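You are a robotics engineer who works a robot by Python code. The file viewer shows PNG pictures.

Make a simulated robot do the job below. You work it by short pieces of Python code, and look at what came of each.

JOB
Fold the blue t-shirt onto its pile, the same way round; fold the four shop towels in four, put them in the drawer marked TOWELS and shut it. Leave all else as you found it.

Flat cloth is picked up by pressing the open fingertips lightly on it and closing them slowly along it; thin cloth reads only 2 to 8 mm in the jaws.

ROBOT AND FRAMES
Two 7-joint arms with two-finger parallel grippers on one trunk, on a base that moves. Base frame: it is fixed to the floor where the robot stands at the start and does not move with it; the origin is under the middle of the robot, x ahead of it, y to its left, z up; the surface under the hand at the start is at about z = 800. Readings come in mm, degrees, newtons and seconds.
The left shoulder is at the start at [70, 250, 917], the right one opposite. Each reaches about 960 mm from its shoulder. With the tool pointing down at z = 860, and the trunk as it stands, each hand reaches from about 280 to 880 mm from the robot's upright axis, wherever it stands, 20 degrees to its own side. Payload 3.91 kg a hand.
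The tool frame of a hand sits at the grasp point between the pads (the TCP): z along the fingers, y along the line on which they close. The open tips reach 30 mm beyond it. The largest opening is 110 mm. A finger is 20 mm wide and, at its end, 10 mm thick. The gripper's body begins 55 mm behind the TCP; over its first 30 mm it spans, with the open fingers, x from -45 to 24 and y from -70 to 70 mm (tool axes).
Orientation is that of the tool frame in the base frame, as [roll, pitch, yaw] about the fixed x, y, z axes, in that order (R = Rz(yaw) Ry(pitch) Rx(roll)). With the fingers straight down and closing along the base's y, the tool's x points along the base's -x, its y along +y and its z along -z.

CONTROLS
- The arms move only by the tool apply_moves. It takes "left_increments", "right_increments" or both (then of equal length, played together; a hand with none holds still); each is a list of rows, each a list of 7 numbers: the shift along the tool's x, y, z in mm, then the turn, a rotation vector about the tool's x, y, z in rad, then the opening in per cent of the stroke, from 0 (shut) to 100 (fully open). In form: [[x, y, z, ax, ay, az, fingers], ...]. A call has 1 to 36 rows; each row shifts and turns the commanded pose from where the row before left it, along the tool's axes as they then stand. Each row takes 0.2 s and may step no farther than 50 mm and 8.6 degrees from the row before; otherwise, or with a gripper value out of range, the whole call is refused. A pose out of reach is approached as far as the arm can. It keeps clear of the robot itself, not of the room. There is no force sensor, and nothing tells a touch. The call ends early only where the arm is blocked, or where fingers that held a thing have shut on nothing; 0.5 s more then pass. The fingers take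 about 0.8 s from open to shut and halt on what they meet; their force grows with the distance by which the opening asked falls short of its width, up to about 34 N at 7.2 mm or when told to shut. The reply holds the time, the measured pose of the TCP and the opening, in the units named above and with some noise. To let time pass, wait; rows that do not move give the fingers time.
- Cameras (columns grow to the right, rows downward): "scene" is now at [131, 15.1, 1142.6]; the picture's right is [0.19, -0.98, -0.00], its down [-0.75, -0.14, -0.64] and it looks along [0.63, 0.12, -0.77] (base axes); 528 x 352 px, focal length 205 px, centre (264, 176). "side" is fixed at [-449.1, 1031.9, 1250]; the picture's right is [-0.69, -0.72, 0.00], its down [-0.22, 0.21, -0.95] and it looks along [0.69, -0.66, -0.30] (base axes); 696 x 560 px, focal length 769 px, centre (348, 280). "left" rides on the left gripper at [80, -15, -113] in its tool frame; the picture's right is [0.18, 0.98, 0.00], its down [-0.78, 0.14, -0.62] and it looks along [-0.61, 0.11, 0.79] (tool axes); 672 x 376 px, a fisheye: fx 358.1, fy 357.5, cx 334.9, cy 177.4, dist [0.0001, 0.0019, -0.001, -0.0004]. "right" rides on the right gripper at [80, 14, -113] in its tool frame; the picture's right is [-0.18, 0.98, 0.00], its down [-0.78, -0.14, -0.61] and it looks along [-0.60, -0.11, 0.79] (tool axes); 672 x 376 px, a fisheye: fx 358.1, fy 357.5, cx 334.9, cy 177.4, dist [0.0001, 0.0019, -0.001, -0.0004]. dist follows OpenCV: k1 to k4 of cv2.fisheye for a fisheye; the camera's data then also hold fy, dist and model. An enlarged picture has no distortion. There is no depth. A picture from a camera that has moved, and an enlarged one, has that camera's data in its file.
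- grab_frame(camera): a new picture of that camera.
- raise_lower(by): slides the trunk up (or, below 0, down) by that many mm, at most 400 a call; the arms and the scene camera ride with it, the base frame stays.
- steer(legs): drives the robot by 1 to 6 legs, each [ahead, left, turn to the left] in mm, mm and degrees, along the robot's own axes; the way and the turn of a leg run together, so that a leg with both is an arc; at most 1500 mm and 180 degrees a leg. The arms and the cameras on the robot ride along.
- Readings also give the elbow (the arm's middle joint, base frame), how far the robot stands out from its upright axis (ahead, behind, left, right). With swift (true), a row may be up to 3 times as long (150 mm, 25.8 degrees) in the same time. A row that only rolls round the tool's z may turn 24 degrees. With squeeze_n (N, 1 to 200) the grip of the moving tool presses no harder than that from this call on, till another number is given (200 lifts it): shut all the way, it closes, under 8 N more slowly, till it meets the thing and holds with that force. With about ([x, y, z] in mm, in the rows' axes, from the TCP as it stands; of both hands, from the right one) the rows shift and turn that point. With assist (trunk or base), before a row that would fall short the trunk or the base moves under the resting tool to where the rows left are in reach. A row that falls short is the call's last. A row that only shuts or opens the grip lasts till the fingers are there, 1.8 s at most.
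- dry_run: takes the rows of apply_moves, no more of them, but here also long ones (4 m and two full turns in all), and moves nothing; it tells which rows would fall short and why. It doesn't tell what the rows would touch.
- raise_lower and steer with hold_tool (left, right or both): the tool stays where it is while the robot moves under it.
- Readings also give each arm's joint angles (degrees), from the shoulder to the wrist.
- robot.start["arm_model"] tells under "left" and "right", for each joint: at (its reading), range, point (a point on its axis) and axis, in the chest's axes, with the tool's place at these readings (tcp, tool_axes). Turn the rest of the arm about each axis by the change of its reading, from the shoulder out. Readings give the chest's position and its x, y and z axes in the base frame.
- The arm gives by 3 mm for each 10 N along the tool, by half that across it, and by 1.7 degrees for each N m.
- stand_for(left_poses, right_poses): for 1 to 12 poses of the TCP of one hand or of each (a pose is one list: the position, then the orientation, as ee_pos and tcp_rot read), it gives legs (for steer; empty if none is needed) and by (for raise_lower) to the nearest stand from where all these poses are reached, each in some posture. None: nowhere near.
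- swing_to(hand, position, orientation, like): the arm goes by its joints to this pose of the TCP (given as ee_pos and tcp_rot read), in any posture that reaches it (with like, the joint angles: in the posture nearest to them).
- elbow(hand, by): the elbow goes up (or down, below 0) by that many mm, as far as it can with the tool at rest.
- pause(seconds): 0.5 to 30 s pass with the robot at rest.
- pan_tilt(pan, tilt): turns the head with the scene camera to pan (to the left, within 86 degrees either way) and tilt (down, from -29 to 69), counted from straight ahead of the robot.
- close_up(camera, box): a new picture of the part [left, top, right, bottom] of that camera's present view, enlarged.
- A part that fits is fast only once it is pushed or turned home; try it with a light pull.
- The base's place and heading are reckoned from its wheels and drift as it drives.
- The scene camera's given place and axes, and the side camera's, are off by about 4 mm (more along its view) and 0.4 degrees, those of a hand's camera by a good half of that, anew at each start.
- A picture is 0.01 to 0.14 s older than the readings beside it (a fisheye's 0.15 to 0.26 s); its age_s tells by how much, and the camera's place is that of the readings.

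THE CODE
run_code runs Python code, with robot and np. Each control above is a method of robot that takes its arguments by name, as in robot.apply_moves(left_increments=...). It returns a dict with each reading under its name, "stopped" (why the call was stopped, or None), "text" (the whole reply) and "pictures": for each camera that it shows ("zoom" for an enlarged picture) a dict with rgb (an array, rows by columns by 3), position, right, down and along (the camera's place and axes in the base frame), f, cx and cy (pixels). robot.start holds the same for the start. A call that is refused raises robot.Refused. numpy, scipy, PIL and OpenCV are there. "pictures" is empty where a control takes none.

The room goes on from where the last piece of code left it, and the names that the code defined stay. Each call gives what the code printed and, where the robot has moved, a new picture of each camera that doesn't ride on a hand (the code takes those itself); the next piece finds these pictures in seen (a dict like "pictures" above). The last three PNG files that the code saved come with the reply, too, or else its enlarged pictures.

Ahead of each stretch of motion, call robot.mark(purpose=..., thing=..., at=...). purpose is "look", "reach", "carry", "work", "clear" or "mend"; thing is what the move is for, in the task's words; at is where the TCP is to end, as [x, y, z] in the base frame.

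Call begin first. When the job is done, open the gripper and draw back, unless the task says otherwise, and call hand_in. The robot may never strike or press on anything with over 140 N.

Request:
begin()

```text
The code runs in /workdir/runs/start0.
time_s: 0.0
left_ee_pos: [452.8, 296.4, 875.6]
left_tcp_rot: [-179.7, 0.2, -179.9]
left_gripper_width: 109.9
left_joint angles: [118.7, 63.6, -98.2, 121.9, 109.8, -97.8, 58.9]
left_elbow: [243.0, 600.0, 1007.9]
right_ee_pos: [664.2, -193.5, 862.9]
right_tcp_rot: [180.0, 0.4, -179.8]
right_gripper_width: 109.9
right_joint angles: [105.0, 33.8, -92.8, 82.0, 101.2, -96.8, 48.3]
right_elbow: [402.0, -456.1, 1005.1]
trunk travel left (down, up): [-352.0, 588.0]
robot x, y, heading: [2.3, -1.1, -0.1]
stands out: [720.0, 290.0, 670.0, 530.0]
chest position: [3.5, 0.2, 916.6]
chest axes: [[1.0, 0.0, -0.0038], [0.0, 1.0, -0.0005], [0.0038, 0.0005, 1.0]]
head pan, tilt: [10.7, 49.8]
at 0 s; pictures: scene, side
```

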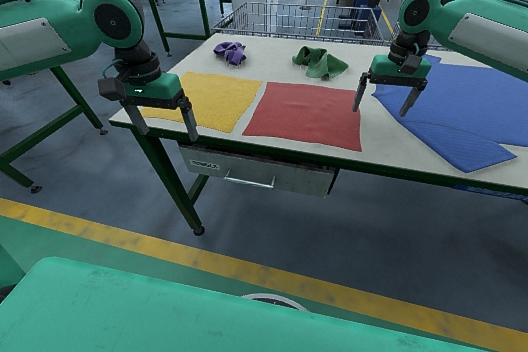

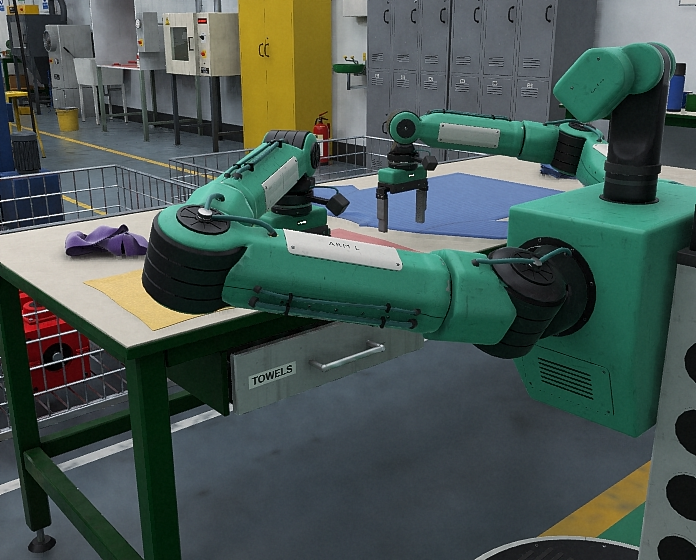

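```python
import numpy as np, cv2, json
from PIL import Image
print(robot.start.keys())
print({k:v for k,v in robot.start.items() if k not in ('pictures','text')})
for k,p in robot.start['pictures'].items():
    print(k,{a:b for a,b in p.items() if a!='rgb'})
def save(p,name,scale=1):
    im=Image.fromarray(p['rgb'] if isinstance(p,dict) else p)
    if scale!=1: im=im.resize((int(im.width*scale),int(im.height*scale)),Image.LANCZOS)
    im.save(name)
r=robot.close_up(camera='scene',box=[90,0,350,173]);print(r['text']);save(r['pictures']['zoom'],'a.png')
r=robot.close_up(camera='scene',box=[268,0,528,200]);save(r['pictures']['zoom'],'b.png')
r=robot.close_up(camera='side',box=[300,110,696,300]);save(r['pictures']['zoom'],'c.png')
```

```text
dict_keys(['stopped', 'text', 'time_s', 'left_ee_pos', 'left_tcp_rot', 'left_gripper_width', 'left_joint angles', 'left_elbow', 'right_ee_pos', 'right_tcp_rot', 'right_gripper_width', 'right_joint angles', 'right_elbow', 'trunk travel left (down, up)', 'robot x, y, heading', 'stands out', 'chest position', 'chest axes', 'head pan, tilt', 'pictures', 'arm_model'])
{'stopped': None, 'time_s': 0.0, 'left_ee_pos': [452.8, 296.4, 875.6], 'left_tcp_rot': [-179.7, 0.2, -179.9], 'left_gripper_width': 109.9, 'left_joint angles': [118.7, 63.6, -98.2, 121.9, 109.8, -97.8, 58.9], 'left_elbow': [243.0, 600.0, 1007.9], 'right_ee_pos': [664.2, -193.5, 862.9], 'right_tcp_rot': [180.0, 0.4, -179.8], 'right_gripper_width': 109.9, 'right_joint angles': [105.0, 33.8, -92.8, 82.0, 101.2, -96.8, 48.3], 'right_elbow': [402.0, -456.1, 1005.1], 'trunk travel left (down, up)': [-352.0, 588.0], 'robot x, y, heading': [2.3, -1.1, -0.1], 'stands out': [720.0, 290.0, 670.0, 530.0], 'chest position': [3.5, 0.2, 916.6], 'chest axes': [[1.0, 0.0, -0.0038], [0.0, 1.0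, -0.0005], [0.0038, 0.0005, 1.0]], 'head pan, tilt': [10.7, 49.8], 'arm_model': {'left': {'at': [118.69, 63.63, -98.21, 121.93, 109.84, -97.77, 58.94], 'range': [[-66.0, 170.0], [-23.0, 147.0], [-147.0, 147.0], [2.0, 144.0], [-164.0, 164.0], [-115.0, 115.0], [-172.0, 172.0]], 'point': [[66.5, 173.9, 0.7], [66.5, 249.5, 0.7], [113.1, 357.0, 26.5], [238.9, 599.0, 92.9], [315.1, 509.3, 116.8], [443.8, 296.2, 152.9], [444.4, 296.0, 97.9]], 'axis': [[0.0, -1.0, -0.0005], [-0.4834, -0.0005, 0.8754], [-0.3888, -0.8958, -0.2152], [0.3665, 0.0639, -0.9282], [-0.5118, 0.847, -0.1438], [-0.8553, -0.5181, -0.0077], [-0.0111, 0.0034, 0.9999]], 'slides': [False, False, False, False, False, False, False], 'tcp': [445.9, 295.5, -37.1], 'tool_axes': [[-0.9999, -0.0025, -0.0111], [-0.0024, 1.0, -0.0035], [0.0111, -0.0034, -0.9999]]}, 'right': {'at': [105.02, 33.83, -92.78, 82.0, 101.22, -96.83, 48.31], 'range': [[-66.0, 170.0], [-23.0, 147.0], [-147.0, 147.0], [2.0, 144.0], [-164.0, 164.0], [-115.0, 115.0], [-172.0, 172.0]], 'point': [[66.5, -174.9, 0.5], [66.5, -250.5, 0.5], [162.7, -317.3, 26.6], [398.1, -456.6, 89.6], [490.0, -381.9, 109.0], [654.9, -194.7, 141.5], [655.7, -194.6, 86.5]], 'axis': [[0.0, -1.0, -0.0005], [0.2628, 0.0005, -0.9649], [0.8015, -0.5568, 0.218], [-0.2364, 0.0397, 0.9708], [0.6554, 0.7441, 0.1292], [0.7496, -0.6619, 0.0092], [0.0138, 0.0017, -0.9999]], 'slides': [False, False, False, False, False, False, False], 'tcp': [657.6, -194.3, -48.5], 'tool_axes': [[-0.9999, -0.0042, -0.0138], [-0.0043, 1.0, 0.0016], [0.0138, 0.0017, -0.9999]]}}}
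scene {'position': array([ 131. ,   15.1, 1142.6]), 'right': array([ 1.859e-01, -9.826e-01, -2.000e-04]), 'down': array([-0.7534, -0.1425, -0.642 ]), 'along': array([ 0.6308,  0.1195, -0.7667]), 'f': 205.3, 'cx': 264.0, 'cy': 176.0, 'age_s': 0.107}
right {'position': array([ 583.3, -178.3,  976.1]), 'right': array([0.1731, 0.9849, 0.0023]), 'down': array([ 0.7723, -0.1372,  0.6203]), 'along': array([ 0.6112, -0.1056, -0.7844]), 'f': 358.1, 'cx': 334.9, 'cy': 177.4, 'fy': 357.5, 'dist': array([ 0.0001,  0.0019, -0.001 , -0.0004]), 'model': 'fisheye', 'age_s': 0.254}
left {'position': array([372.4, 282.1, 987.5]), 'right': array([-0.1815,  0.9833, -0.0043]), 'down': array([0.7727, 0.1454, 0.6179]), 'along': array([ 0.6083,  0.1089, -0.7862]), 'f': 358.1, 'cx': 334.9, 'cy': 177.4, 'fy': 357.5, 'dist': array([ 0.0001,  0.0019, -0.001 , -0.0004]), 'model': 'fisheye', 'age_s': 0.219}
side {'position': array([-449.1, 1031.9, 1250. ]), 'right': array([-0.6893, -0.7244,  0.    ]), 'down': array([-0.221 ,  0.2103, -0.9523]), 'along': array([ 0.6899, -0.6565, -0.305 ]), 'f': 769.3, 'cx': 348.0, 'cy': 280.0, 'age_s': 0.104}
2.03 times; it has an f, cx and cy of its own
at 0 s; pictures: a.png, b.png, c.png
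```

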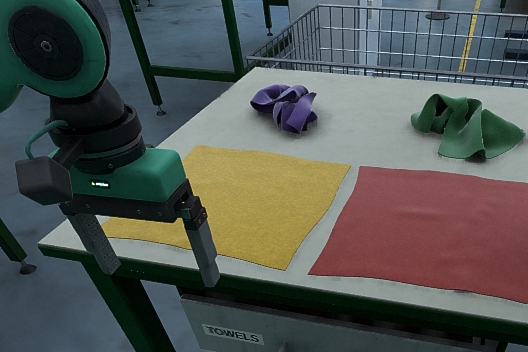

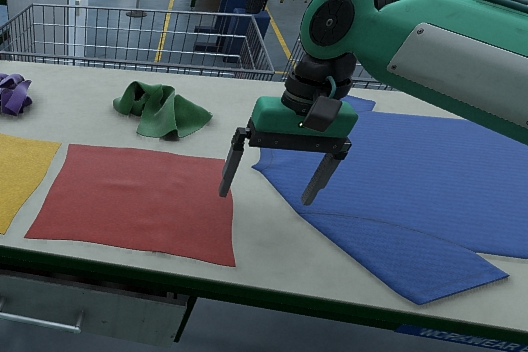

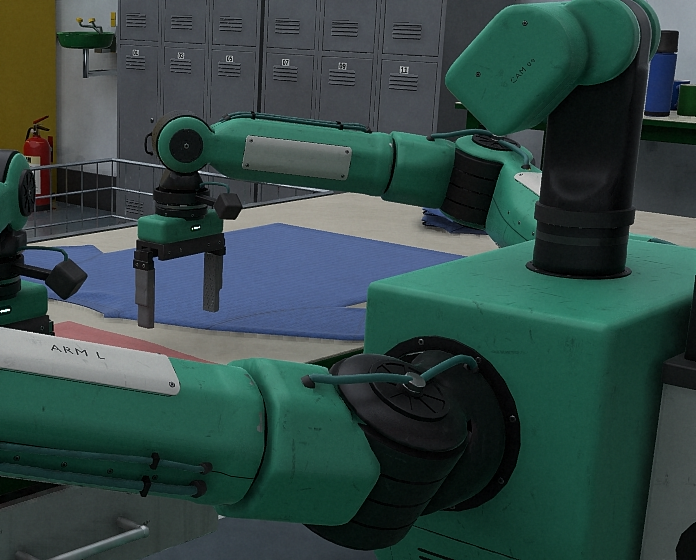

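```python
P0=robot.start['pictures']
save(P0['left'],'a.png');save(P0['right'],'b.png')
robot.mark(purpose='look',thing='blue t-shirt and its pile',at=[664,-193,863])
r=robot.pan_tilt(pan=-45,tilt=35);print(r['text'])
r=robot.grab_frame(camera='scene');S1=r['pictures']['scene'];save(S1,'c.png',2)
```

```text
time_s: 1.6
left_ee_pos: [452.7, 296.7, 875.7]
left_tcp_rot: [-179.7, 0.1, -179.9]
left_gripper_width: 109.9
left_joint angles: [118.7, 63.7, -98.2, 121.9, 109.9, -97.8, 58.9]
left_elbow: [243.0, 600.0, 1007.9]
right_ee_pos: [664.2, -193.2, 863.0]
right_tcp_rot: [-180.0, 0.3, -179.8]
right_gripper_width: 109.9
right_joint angles: [105.0, 33.8, -92.8, 81.9, 101.3, -96.9, 48.3]
right_elbow: [402.0, -456.1, 1005.1]
trunk travel left (down, up): [-352.0, 588.0]
robot x, y, heading: [2.3, -1.1, -0.1]
stands out: [720.0, 290.0, 670.0, 530.0]
chest position: [3.5, 0.2, 916.6]
chest axes: [[1.0, 0.0, -0.0038], [0.0, 1.0, -0.0005], [0.0038, 0.0005, 1.0]]
head pan, tilt: [-44.9, 35.0]
at 2 s; pictures: scene, side, a.png, b.png, c.png
```

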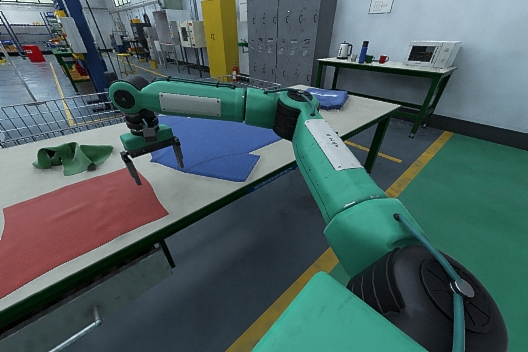

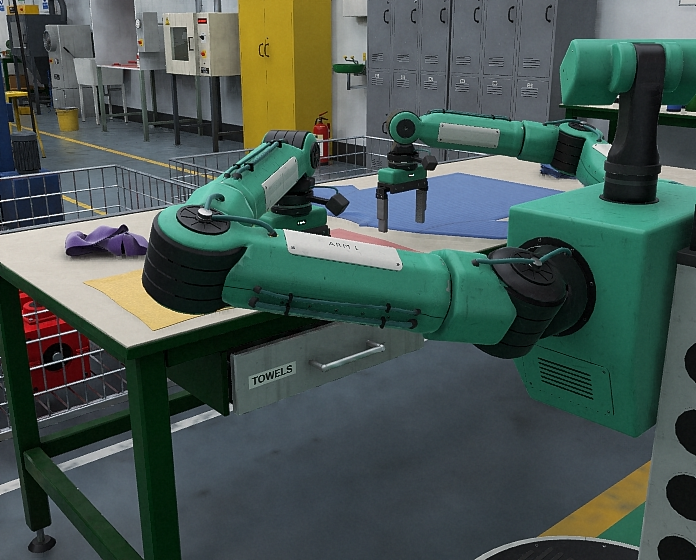

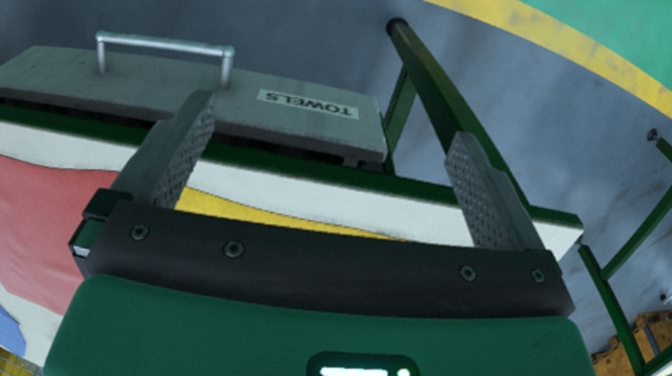

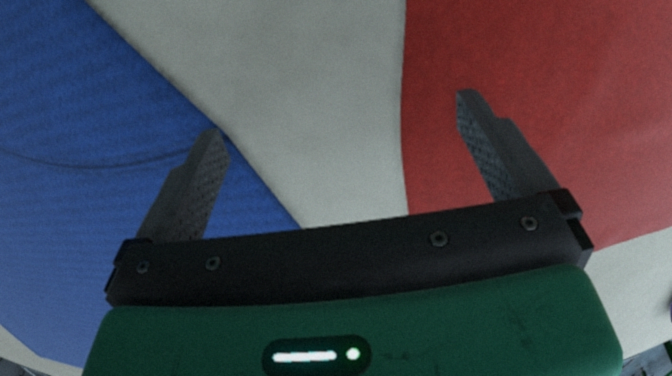

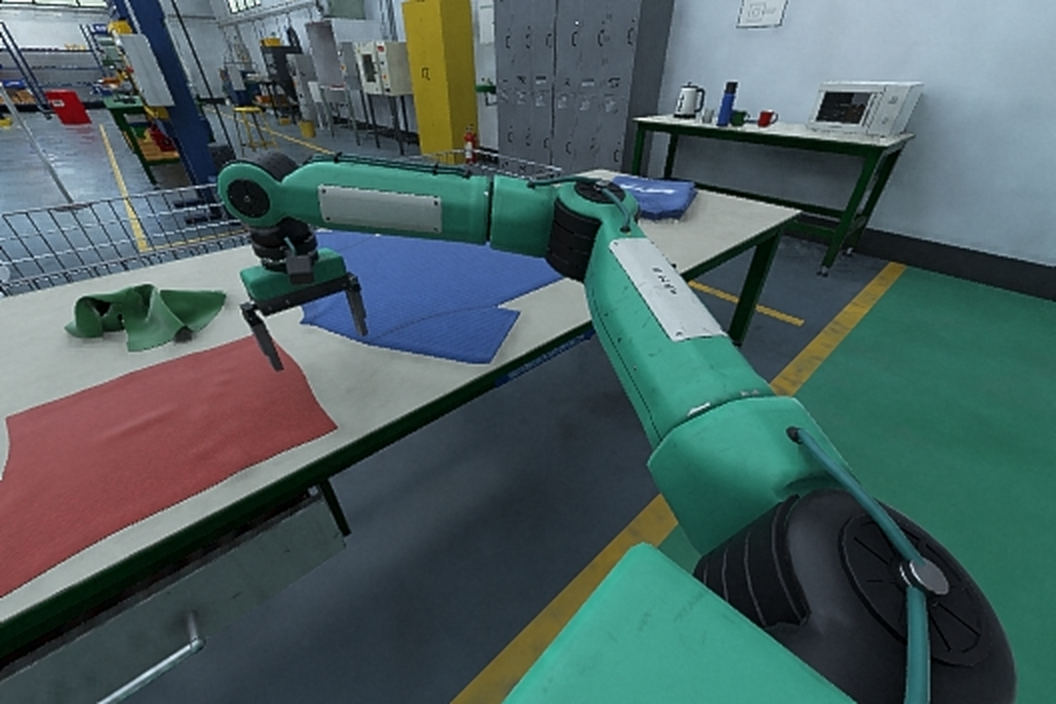

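```python
def proj(p,X):
    X=np.asarray(X,float); d=X-p['position']
    x=d@p['right'];y=d@p['down'];z=d@p['along']
    if p.get('model')=='fisheye':
        r=np.hypot(x,y);th=np.arctan2(r,z);k=p['dist']
        td=th*(1+k[0]*th**2+k[1]*th**4+k[2]*th**6+k[3]*th**8)
        s=td/np.maximum(r,1e-9)
        u=p['cx']+p['f']*x*s; v=p['cy']+p.get('fy',p['f'])*y*s
        bad=th>1.3
    else:
        bad=z<=1
        z=np.where(bad,1,z)
        u=p['cx']+p['f']*x/z; v=p['cy']+p.get('fy',p['f'])*y/z
    u=np.where(bad,-1e4,u);v=np.where(bad,-1e4,v)
    return np.stack([u,v],-1)
def ray(p,u,v):
    x=(u-p['cx'])/p['f'];y=(v-p['cy'])/p.get('fy',p['f'])
    if p.get('model')=='fisheye':
        td=np.hypot(x,y);k=p['dist'];th=td
        for i in range(10): th=td/(1+k[0]*th**2+k[1]*th**4+k[2]*th**6+k[3]*th**8)
        s=np.sin(th)/max(td,1e-9); d=p['right']*x*s+p['down']*y*s+p['along']*np.cos(th)
    else: d=p['right']*x+p['down']*y+p['along']
    return d/np.linalg.norm(d)
def unp(p,u,v,z=800):
    d=ray(p,u,v);t=(z-p['position'][2])/d[2];return p['position']+t*d
def tri(obs):
    A=np.zeros((3,3));b=np.zeros(3)
    for p,u,v in obs:
        d=ray(p,u,v);M=np.eye(3)-np.outer(d,d);A+=M;b+=M@p['position']
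    X=np.linalg.solve(A,b)
    return X,[float(np.linalg.norm(np.cross(X-p['position'],ray(p,u,v)))) for p,u,v in obs]
def ortho(p,x0,x1,y0,y1,z=800,s=1.0,grid=100,pts=None):
    # up = +x, left = +y
    H=int((x1-x0)*s);W=int((y1-y0)*s)
    xs=x1-(np.arange(H)+.5)/s; ys=y1-(np.arange(W)+.5)/s
    X=np.stack(list(np.meshgrid(xs,ys,indexing='ij'))+[np.full((H,W),float(z))],-1)
    uv=proj(p,X).astype(np.float32)
    im=cv2.remap(p['rgb'],uv[...,0]-.5,uv[...,1]-.5,cv2.INTER_CUBIC)
    if grid: im=drawgrid(im,x0,x1,y0,y1,s,grid)
    if pts is not None:
        for q in pts: cv2.drawMarker(im,(int((y1-q[1])*s),int((x1-q[0])*s)),(255,0,255),cv2.MARKER_CROSS,12,1)
    return im
def drawgrid(im,x0,x1,y0,y1,s,grid):
    im=im.copy();ov=im.copy()
    for x in range(int(np.ceil(x0/grid))*grid,int(x1)+1,grid):
        r=int((x1-x)*s);cv2.line(ov,(0,r),(im.shape[1],r),(255,255,255),1)
    for y in range(int(np.ceil(y0/grid))*grid,int(y1)+1,grid):
        c=int((y1-y)*s);cv2.line(ov,(c,0),(c,im.shape[0]),(255,255,255),1)
    im=cv2.addWeighted(im,.72,ov,.28,0)
    for x in range(int(np.ceil(x0/grid))*grid,int(x1)+1,grid):
        r=int((x1-x)*s);cv2.putText(im,str(x),(2,r-2),cv2.FONT_HERSHEY_SIMPLEX,.4,(255,255,0),1,cv2.LINE_AA)
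    for y in range(int(np.ceil(y0/grid))*grid,int(y1)+1,grid):
        c=int((y1-y)*s);cv2.putText(im,str(y),(c+2,12),cv2.FONT_HERSHEY_SIMPLEX,.4,(255,255,0),1,cv2.LINE_AA)
    return im
r=robot.close_up(camera='scene',box=[285,70,375,130]);Z1=r['pictures']['zoom'];save(Z1,'a.png',2)
a=ortho(P0['scene'],300,1400,-1900,700,s=.5);b=ortho(S1,300,1400,-1900,700,s=.5)
save(np.vstack([a,b]),'b.png')
save(ortho(P0['side'],300,1400,-1900,700,s=.5),'c.png')
```

```text
at 2 s; pictures: a.png, b.png, c.png
```

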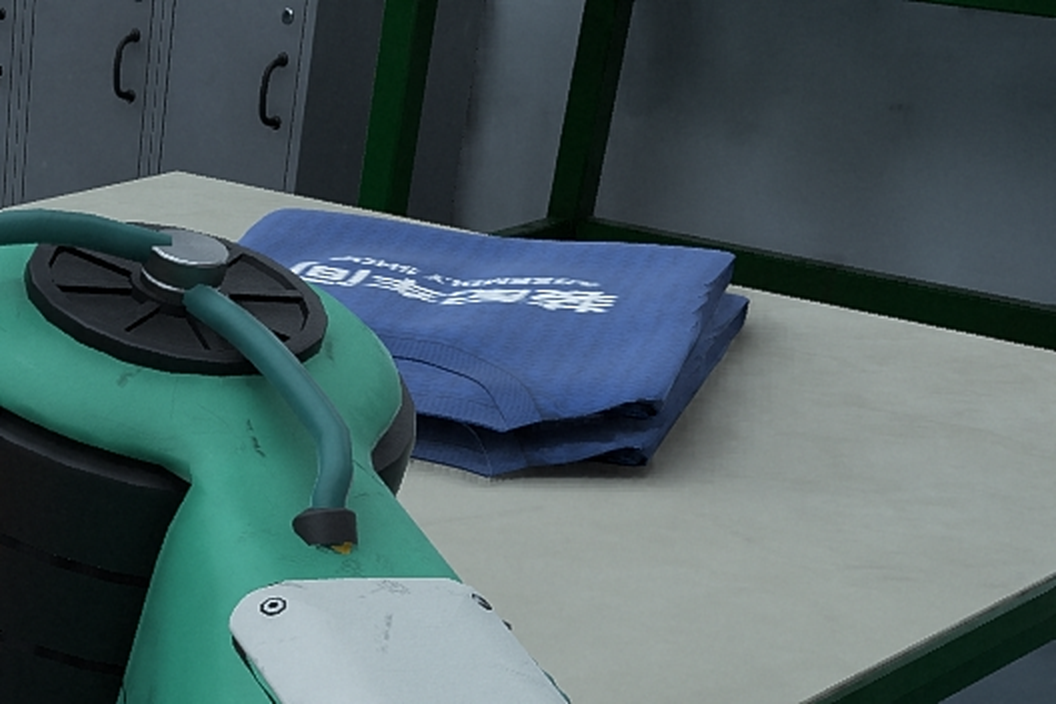

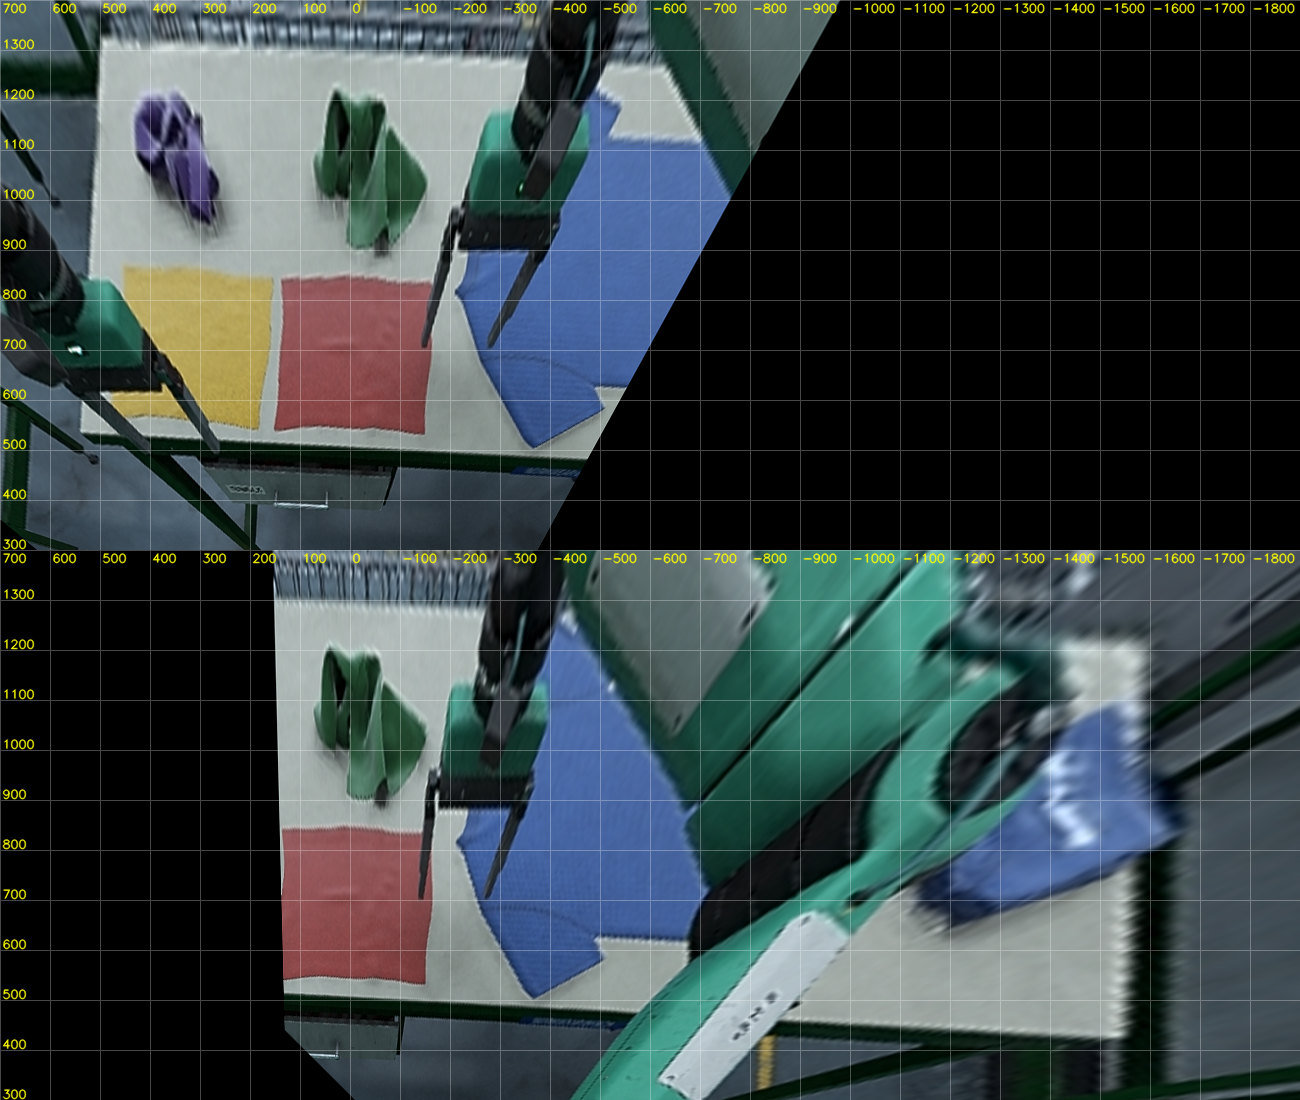

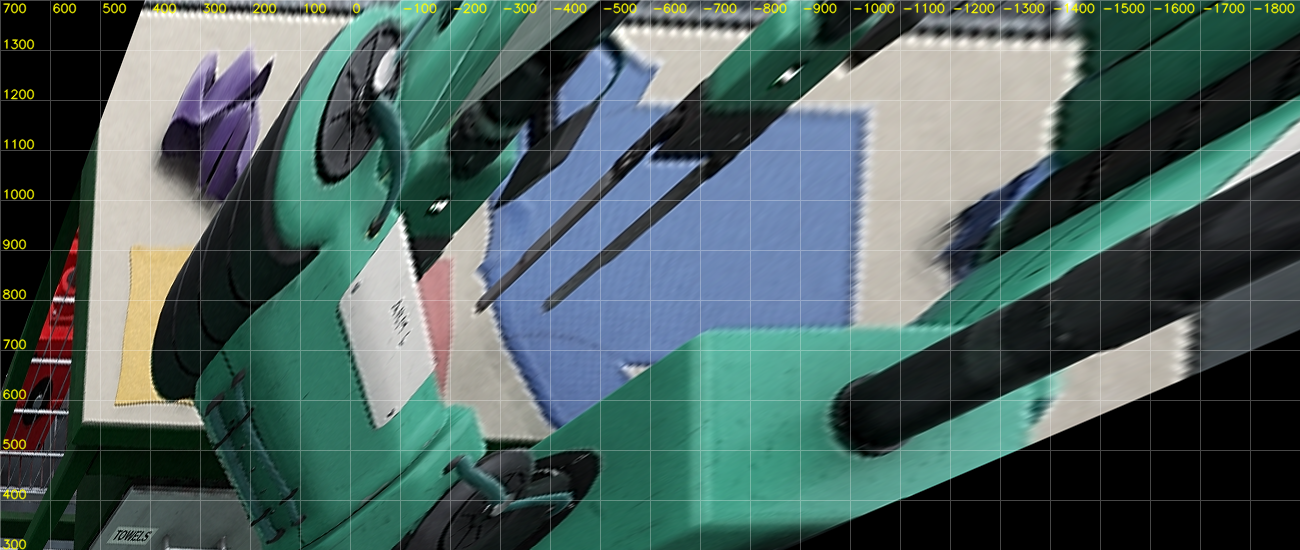

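```python
sd=P0['side']
def unp_y(p,u,v,y):
    d=ray(p,u,v);t=(y-p['position'][1])/d[1];return p['position']+t*d
for n,(u,v) in dict(ft=(510,207),fb=(527,397),rb=(637,437),rt=(668,238),col=(645,520)).items(): print(n,unp_y(sd,u,v,165).round(),unp_y(sd,u,v,100).round())
sc=P0['scene']
print('table FL',tri([(sc,109,120),(sd,126,349)]))
print('yellow FL',tri([(sc,141,116),(sd,153,330)]))
print('yellow BL',tri([(sc,186,72),(sd,83,282)]))
print('handle L',tri([(sc,226,179),(sd,322,368),(P0['left'],229,50)]))
print('handle R',tri([(sc,273,187),(sd,383,347),(P0['left'],101,36)]))
print('base ring',tri([(sc,270,294),(sd,520,541)]))
print('table FL L',tri([(sc,109,120),(P0['left'],583,229)]))
r=robot.close_up(camera='side',box=[396,330,696,560]);save(r['pictures']['zoom'],'a.png')
r=robot.close_up(camera='side',box=[0,200,440,560]);save(r['pictures']['zoom'],'b.png')
r=robot.close_up(camera='scene',box=[130,100,330,233]);save(r['pictures']['zoom'],'c.png',2)
```

```text
ft [ 142.  165. 1026.] [ 187.  100. 1009.]
fb [ 93. 165. 758.] [134. 100. 721.]
rb [-71. 165. 761.] [-43. 100. 725.]
rt [ -78.  165. 1024.] [ -50.  100. 1007.]
col [-96. 165. 650.] [-69. 100. 605.]
table FL (array([539.95411573, 542.14873771, 800.79072325]), [4.5302867170753665, 4.530286717075127])
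yellow FL (array([582.99634084, 471.36334133, 797.2901475 ]), [6.913604130010793, 6.913604130011033])
yellow BL (array([863.90507108, 454.10246613, 806.9226243 ]), [7.141997526107661, 7.141997526107732])
handle L (array([486.09236185, 199.9646896 , 679.26041037]), [6.63277773744494, 7.110007853235869, 3.9747474406839465])
handle R (array([478.50758743,  58.38271123, 681.20977504]), [4.175422202149609, 5.527442680384824, 6.337420875398066])
base ring (array([230.6765139 ,   4.42705576, 378.80733122]), [40.00757825055824, 40.00757825055818])
table FL L (array([528.69257577, 532.26238256, 806.00813945]), [2.7801079400796413, 2.780107940079737])
at 2 s; pictures: a.png, b.png, c.png
```

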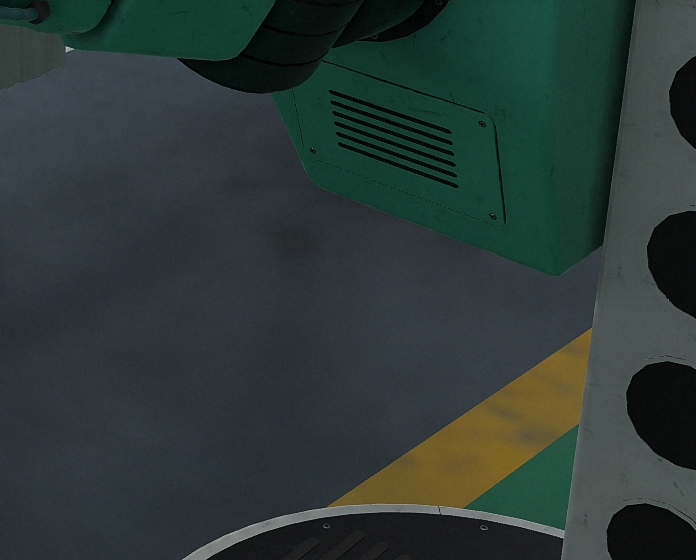

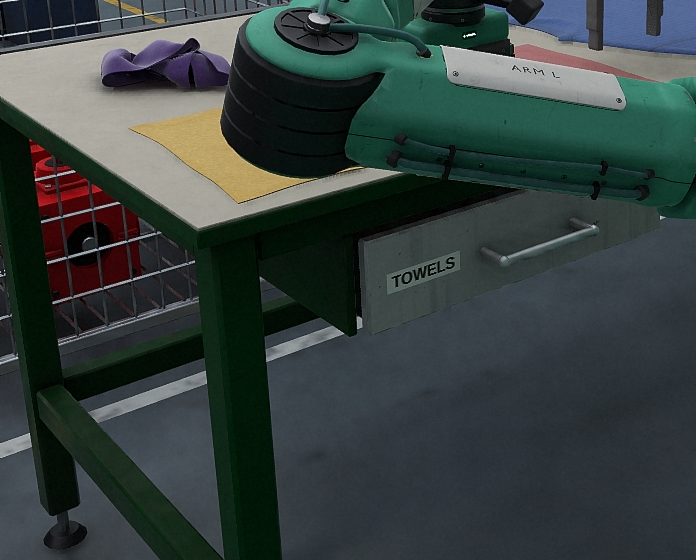

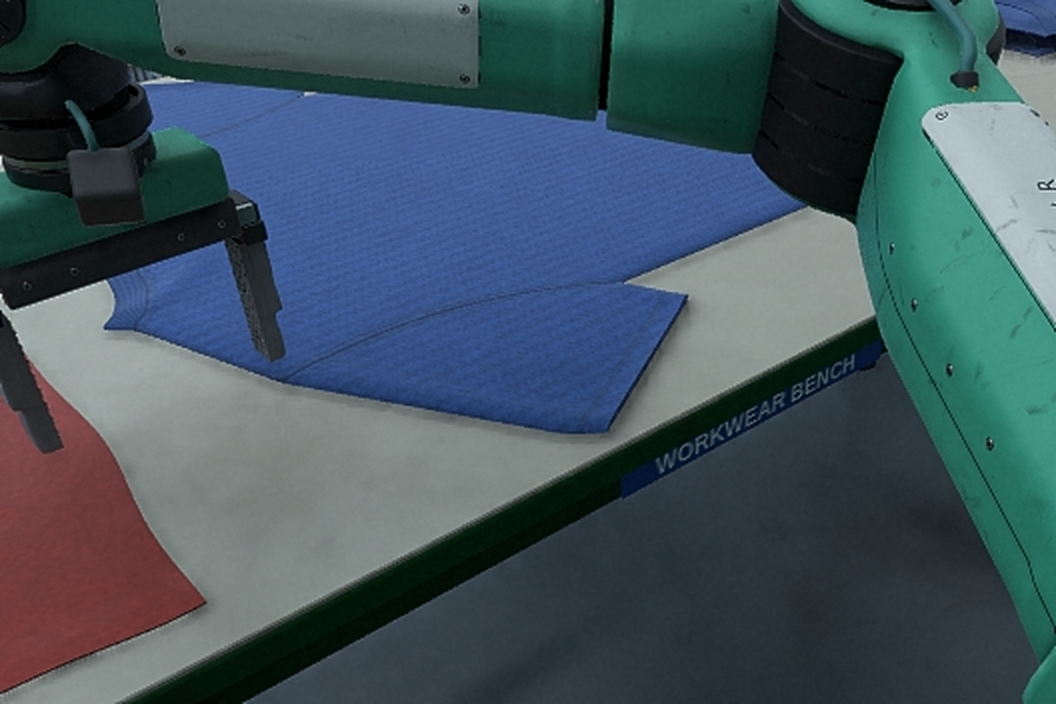

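```python
robot.mark(purpose='reach',thing='blue t-shirt',at=[840,-840,1113])
r=robot.raise_lower(by=250);print(r['stopped'])
r=robot.pan_tilt(pan=-8,tilt=52)
r=robot.steer(legs=[[200,-600,-3]]);print(r['text'])
S=robot.grab_frame(camera='scene')['pictures']['scene'];save(S,'a.png',2)
save(ortho(S,400,1400,-1600,0,s=.8),'b.png')
```

```text
None
time_s: 10.3
left_ee_pos: [649.3, -320.8, 1125.4]
left_tcp_rot: [-179.7, 0.2, 177.1]
left_gripper_width: 109.9
left_joint angles: [118.8, 63.7, -98.3, 122.0, 110.0, -97.8, 59.0]
left_elbow: [455.1, -8.0, 1258.0]
right_ee_pos: [835.4, -821.3, 1113.3]
right_tcp_rot: [-180.0, 0.3, 177.3]
right_gripper_width: 109.9
right_joint angles: [105.1, 33.9, -92.8, 82.1, 101.3, -96.9, 48.3]
right_elbow: [559.1, -1070.9, 1255.0]
trunk travel left (down, up): [-602.0, 338.0]
robot x, y, heading: [179.2, -595.4, -2.8]
stands out: [720.0, 290.0, 670.0, 530.0]
chest position: [186.3, -593.1, 1166.6]
chest axes: [[0.9986, -0.0524, -0.0036], [0.0523, 0.9986, -0.0014], [0.0037, 0.0013, 1.0]]
head pan, tilt: [-7.9, 52.1]
at 10 s; pictures: scene, side, a.png, b.png
```

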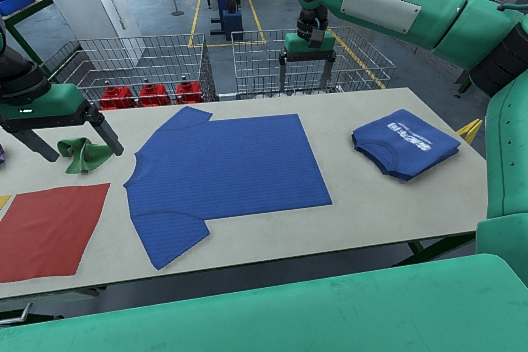

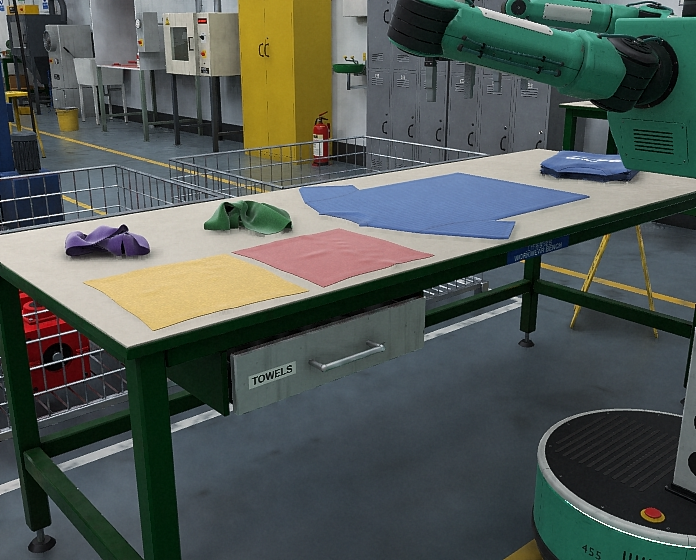

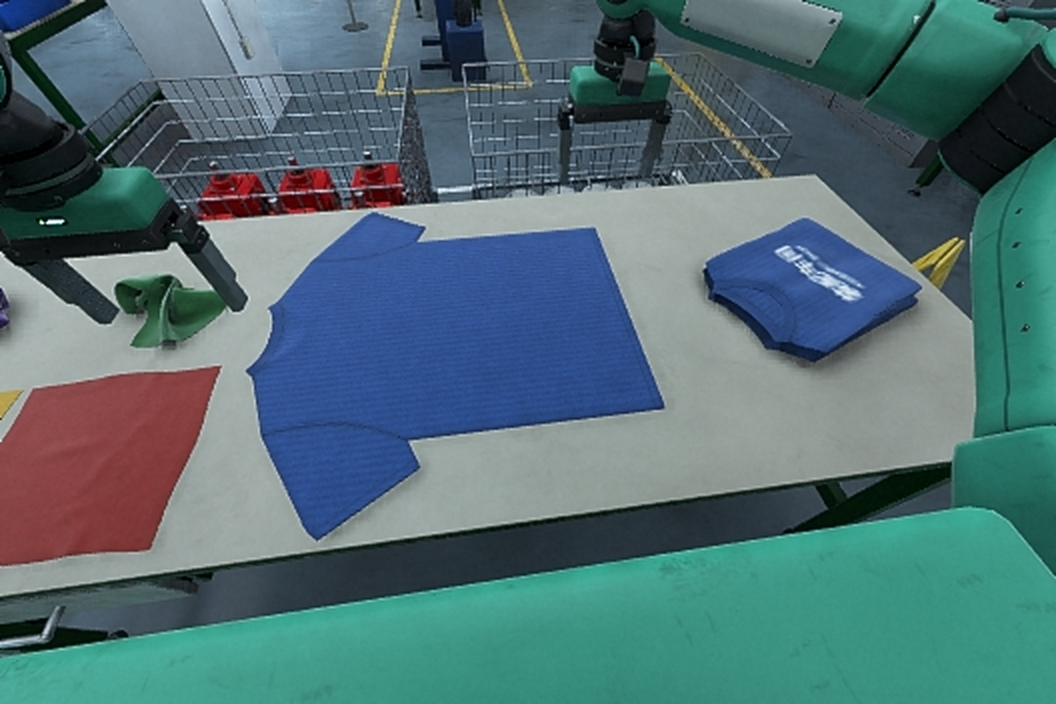

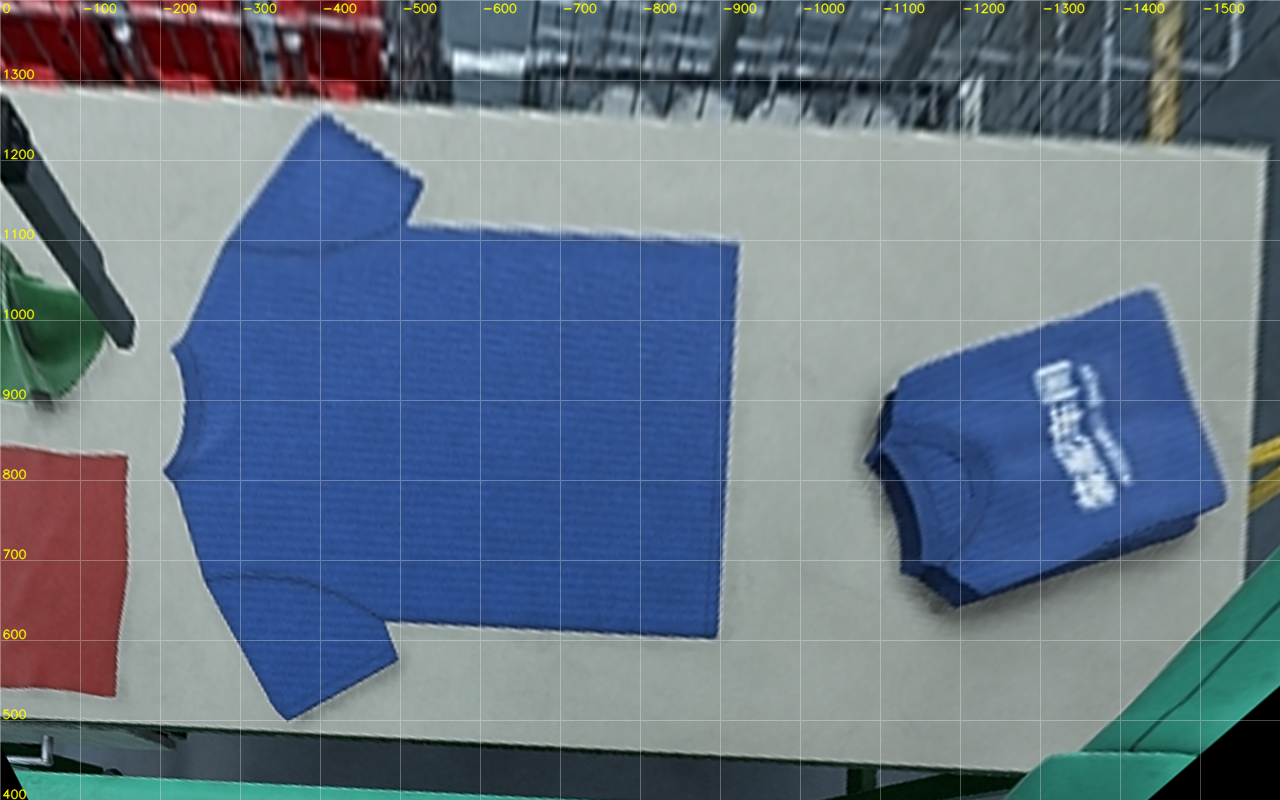

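```python
def zoom(cam,box): return robot.close_up(camera=cam,box=box)['pictures']['zoom']
Zp=zoom('scene',[340,100,472,188]);save(Zp,'a.png',2)
Zs=zoom('side',[520,125,660,205]);save(Zs,'b.png',1.5)
Zt=zoom('scene',[100,100,364,276]);
save(ortho(Zt,450,1300,-1000,-150,z=803,s=1.2,grid=50),'c.png')
S_shirt0=S
```

```text
at 10 s; pictures: a.png, b.png, c.png
```

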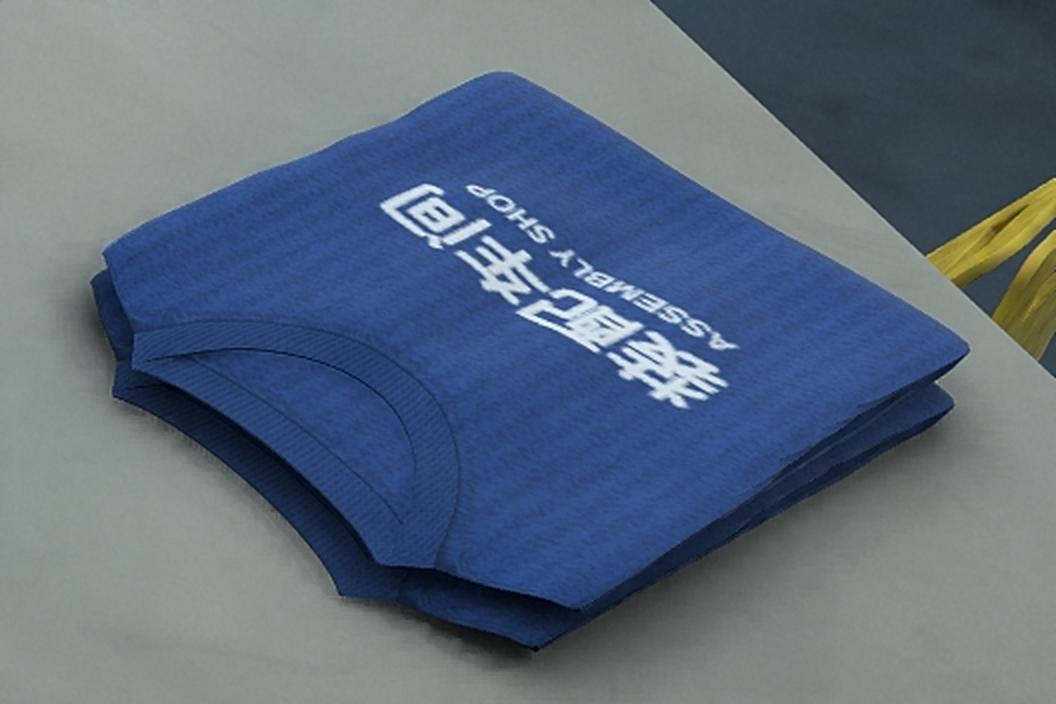

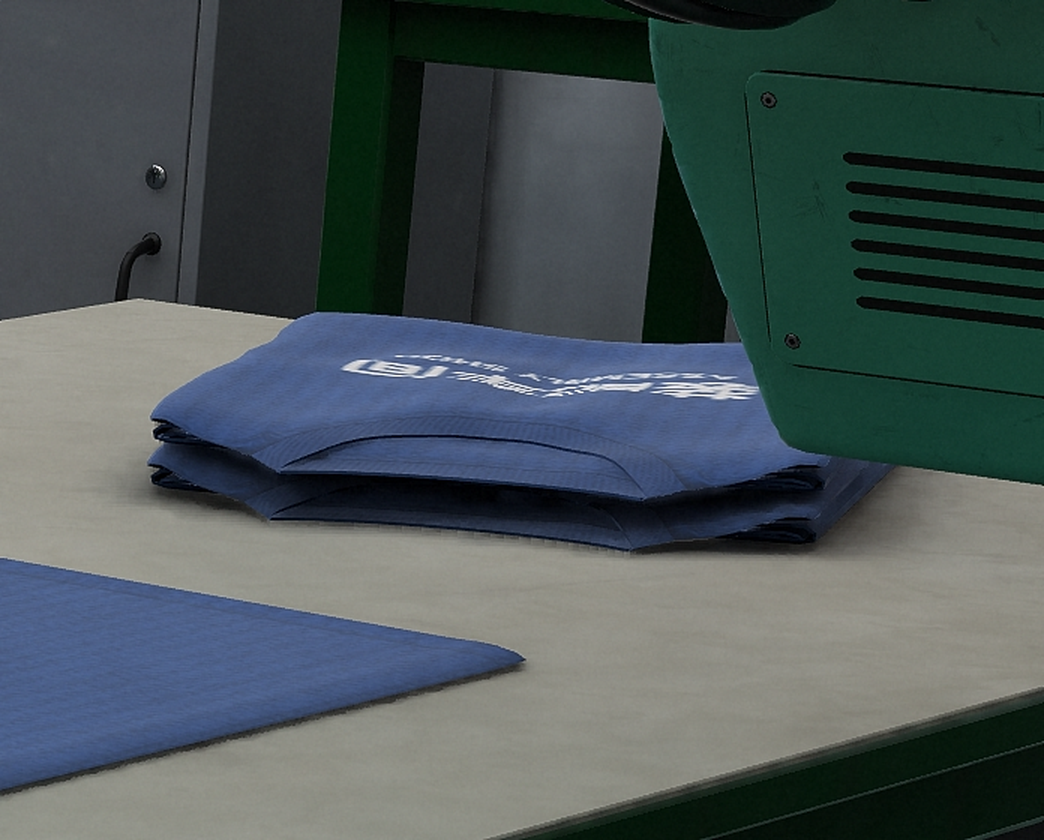

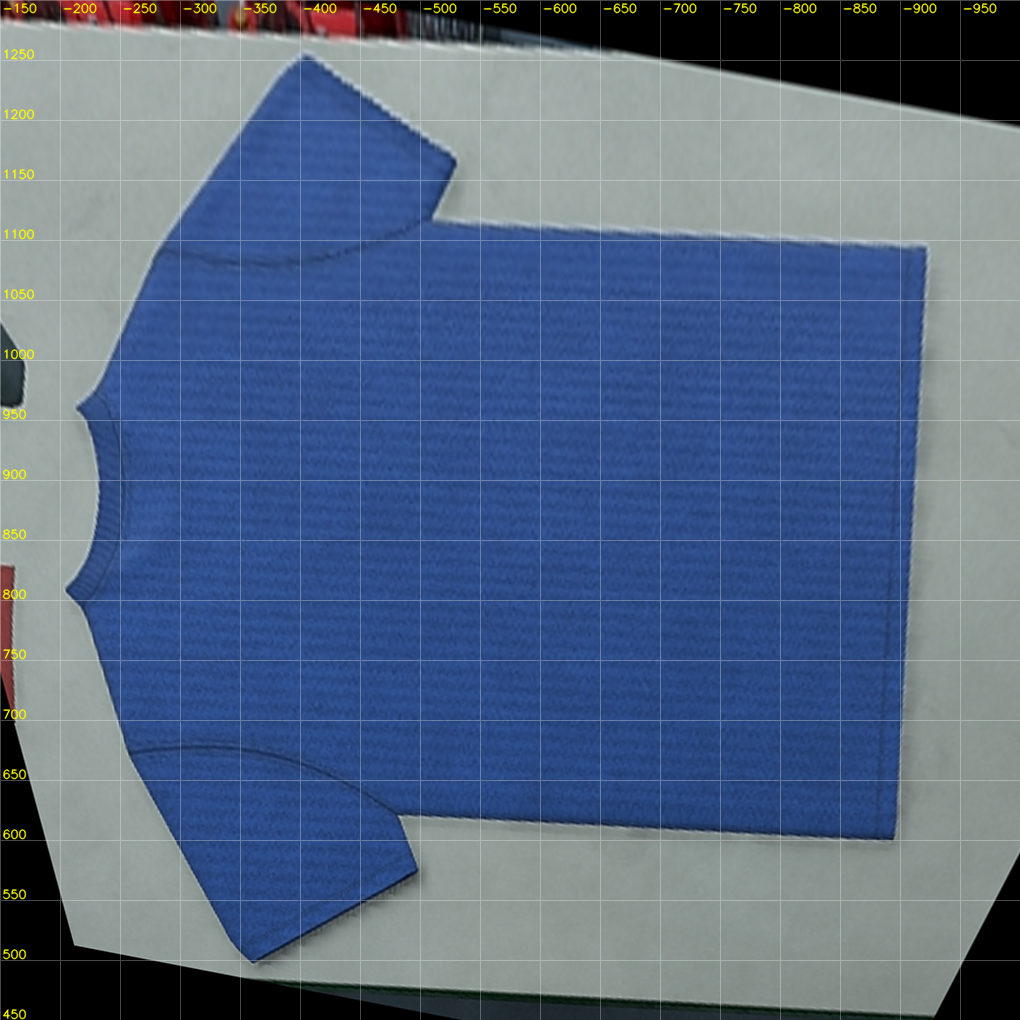

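```python
pts=dict(ffold=(500,72,850),nfold=(970,350,850),nsh=(580,610,835),fsh=(103,252,835),cfar=(133,367,828),cnear=(382,568,828),b_nsh=(535,652,803),b_nfold=(953,405,822),b_cnear=(342,596,803),b_cfar=(112,395,803))
Q={k:unp(Zp,u/2,v/2,z) for k,(u,v,z) in pts.items()}
for k in Q: print(k,Q[k].round())
print(np.linalg.norm(Q['ffold']-Q['nfold']),np.linalg.norm(Q['nsh']-Q['fsh']),np.linalg.norm((Q['ffold']+Q['nfold']-Q['cfar']-Q['cnear'])/2), np.linalg.norm(Q['cfar']-Q['cnear']))
d=(Q['cfar']+Q['cnear']+Q['nsh']+Q['fsh'])/4-(Q['ffold']+Q['nfold'])/2;print(np.degrees(np.arctan2(d[1],d[0])))
print(tri([(Zp,970/2,350/2),(Z1,733/2,255/2)]),tri([(Zp,580/2,610/2),(Z1,657/2,410/2)]),tri([(Zp,382/2,568/2),(Z1,503/2,432/2)]),tri([(Zp,342/2,596/2),(Z1,492/2,478/2)]))
save(ortho(Zp,580,1080,-1550,-1000,z=843,s=2,grid=50),'a.png')
save(zoom('scene',[130,190,230,280]),'b.png',2)
save(zoom('side',[420,170,600,260]),'c.png',1.5)
```

```text
ffold [  976. -1367.   850.]
nfold [  732. -1454.   850.]
nsh [  636. -1190.   835.]
fsh [  891. -1094.   835.]
cfar [  816. -1076.   828.]
cnear [  678. -1126.   828.]
b_nsh [  637. -1189.   803.]
b_nfold [  722. -1460.   822.]
b_cnear [  682. -1122.   803.]
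b_cfar [  822. -1078.   803.]
258.3245738988314 272.29439074566983 328.0000103968253 146.97286375722538
108.92924373761426
(array([  742.0526897 , -1471.76711195,   838.43564839]), [0.6066787481073956, 0.6066787481077479]) (array([  640.45210442, -1197.16596151,   828.27884465]), [0.48672548150195466, 0.48672548150180184]) (array([  682.39016604, -1131.09887281,   822.44460785]), [1.129818050195271, 1.1298180501952717]) (array([  681.11274167, -1121.9343339 ,   803.59579668]), [0.8444522506622926, 0.844452250662029])
at 10 s; pictures: a.png, b.png, c.png
```

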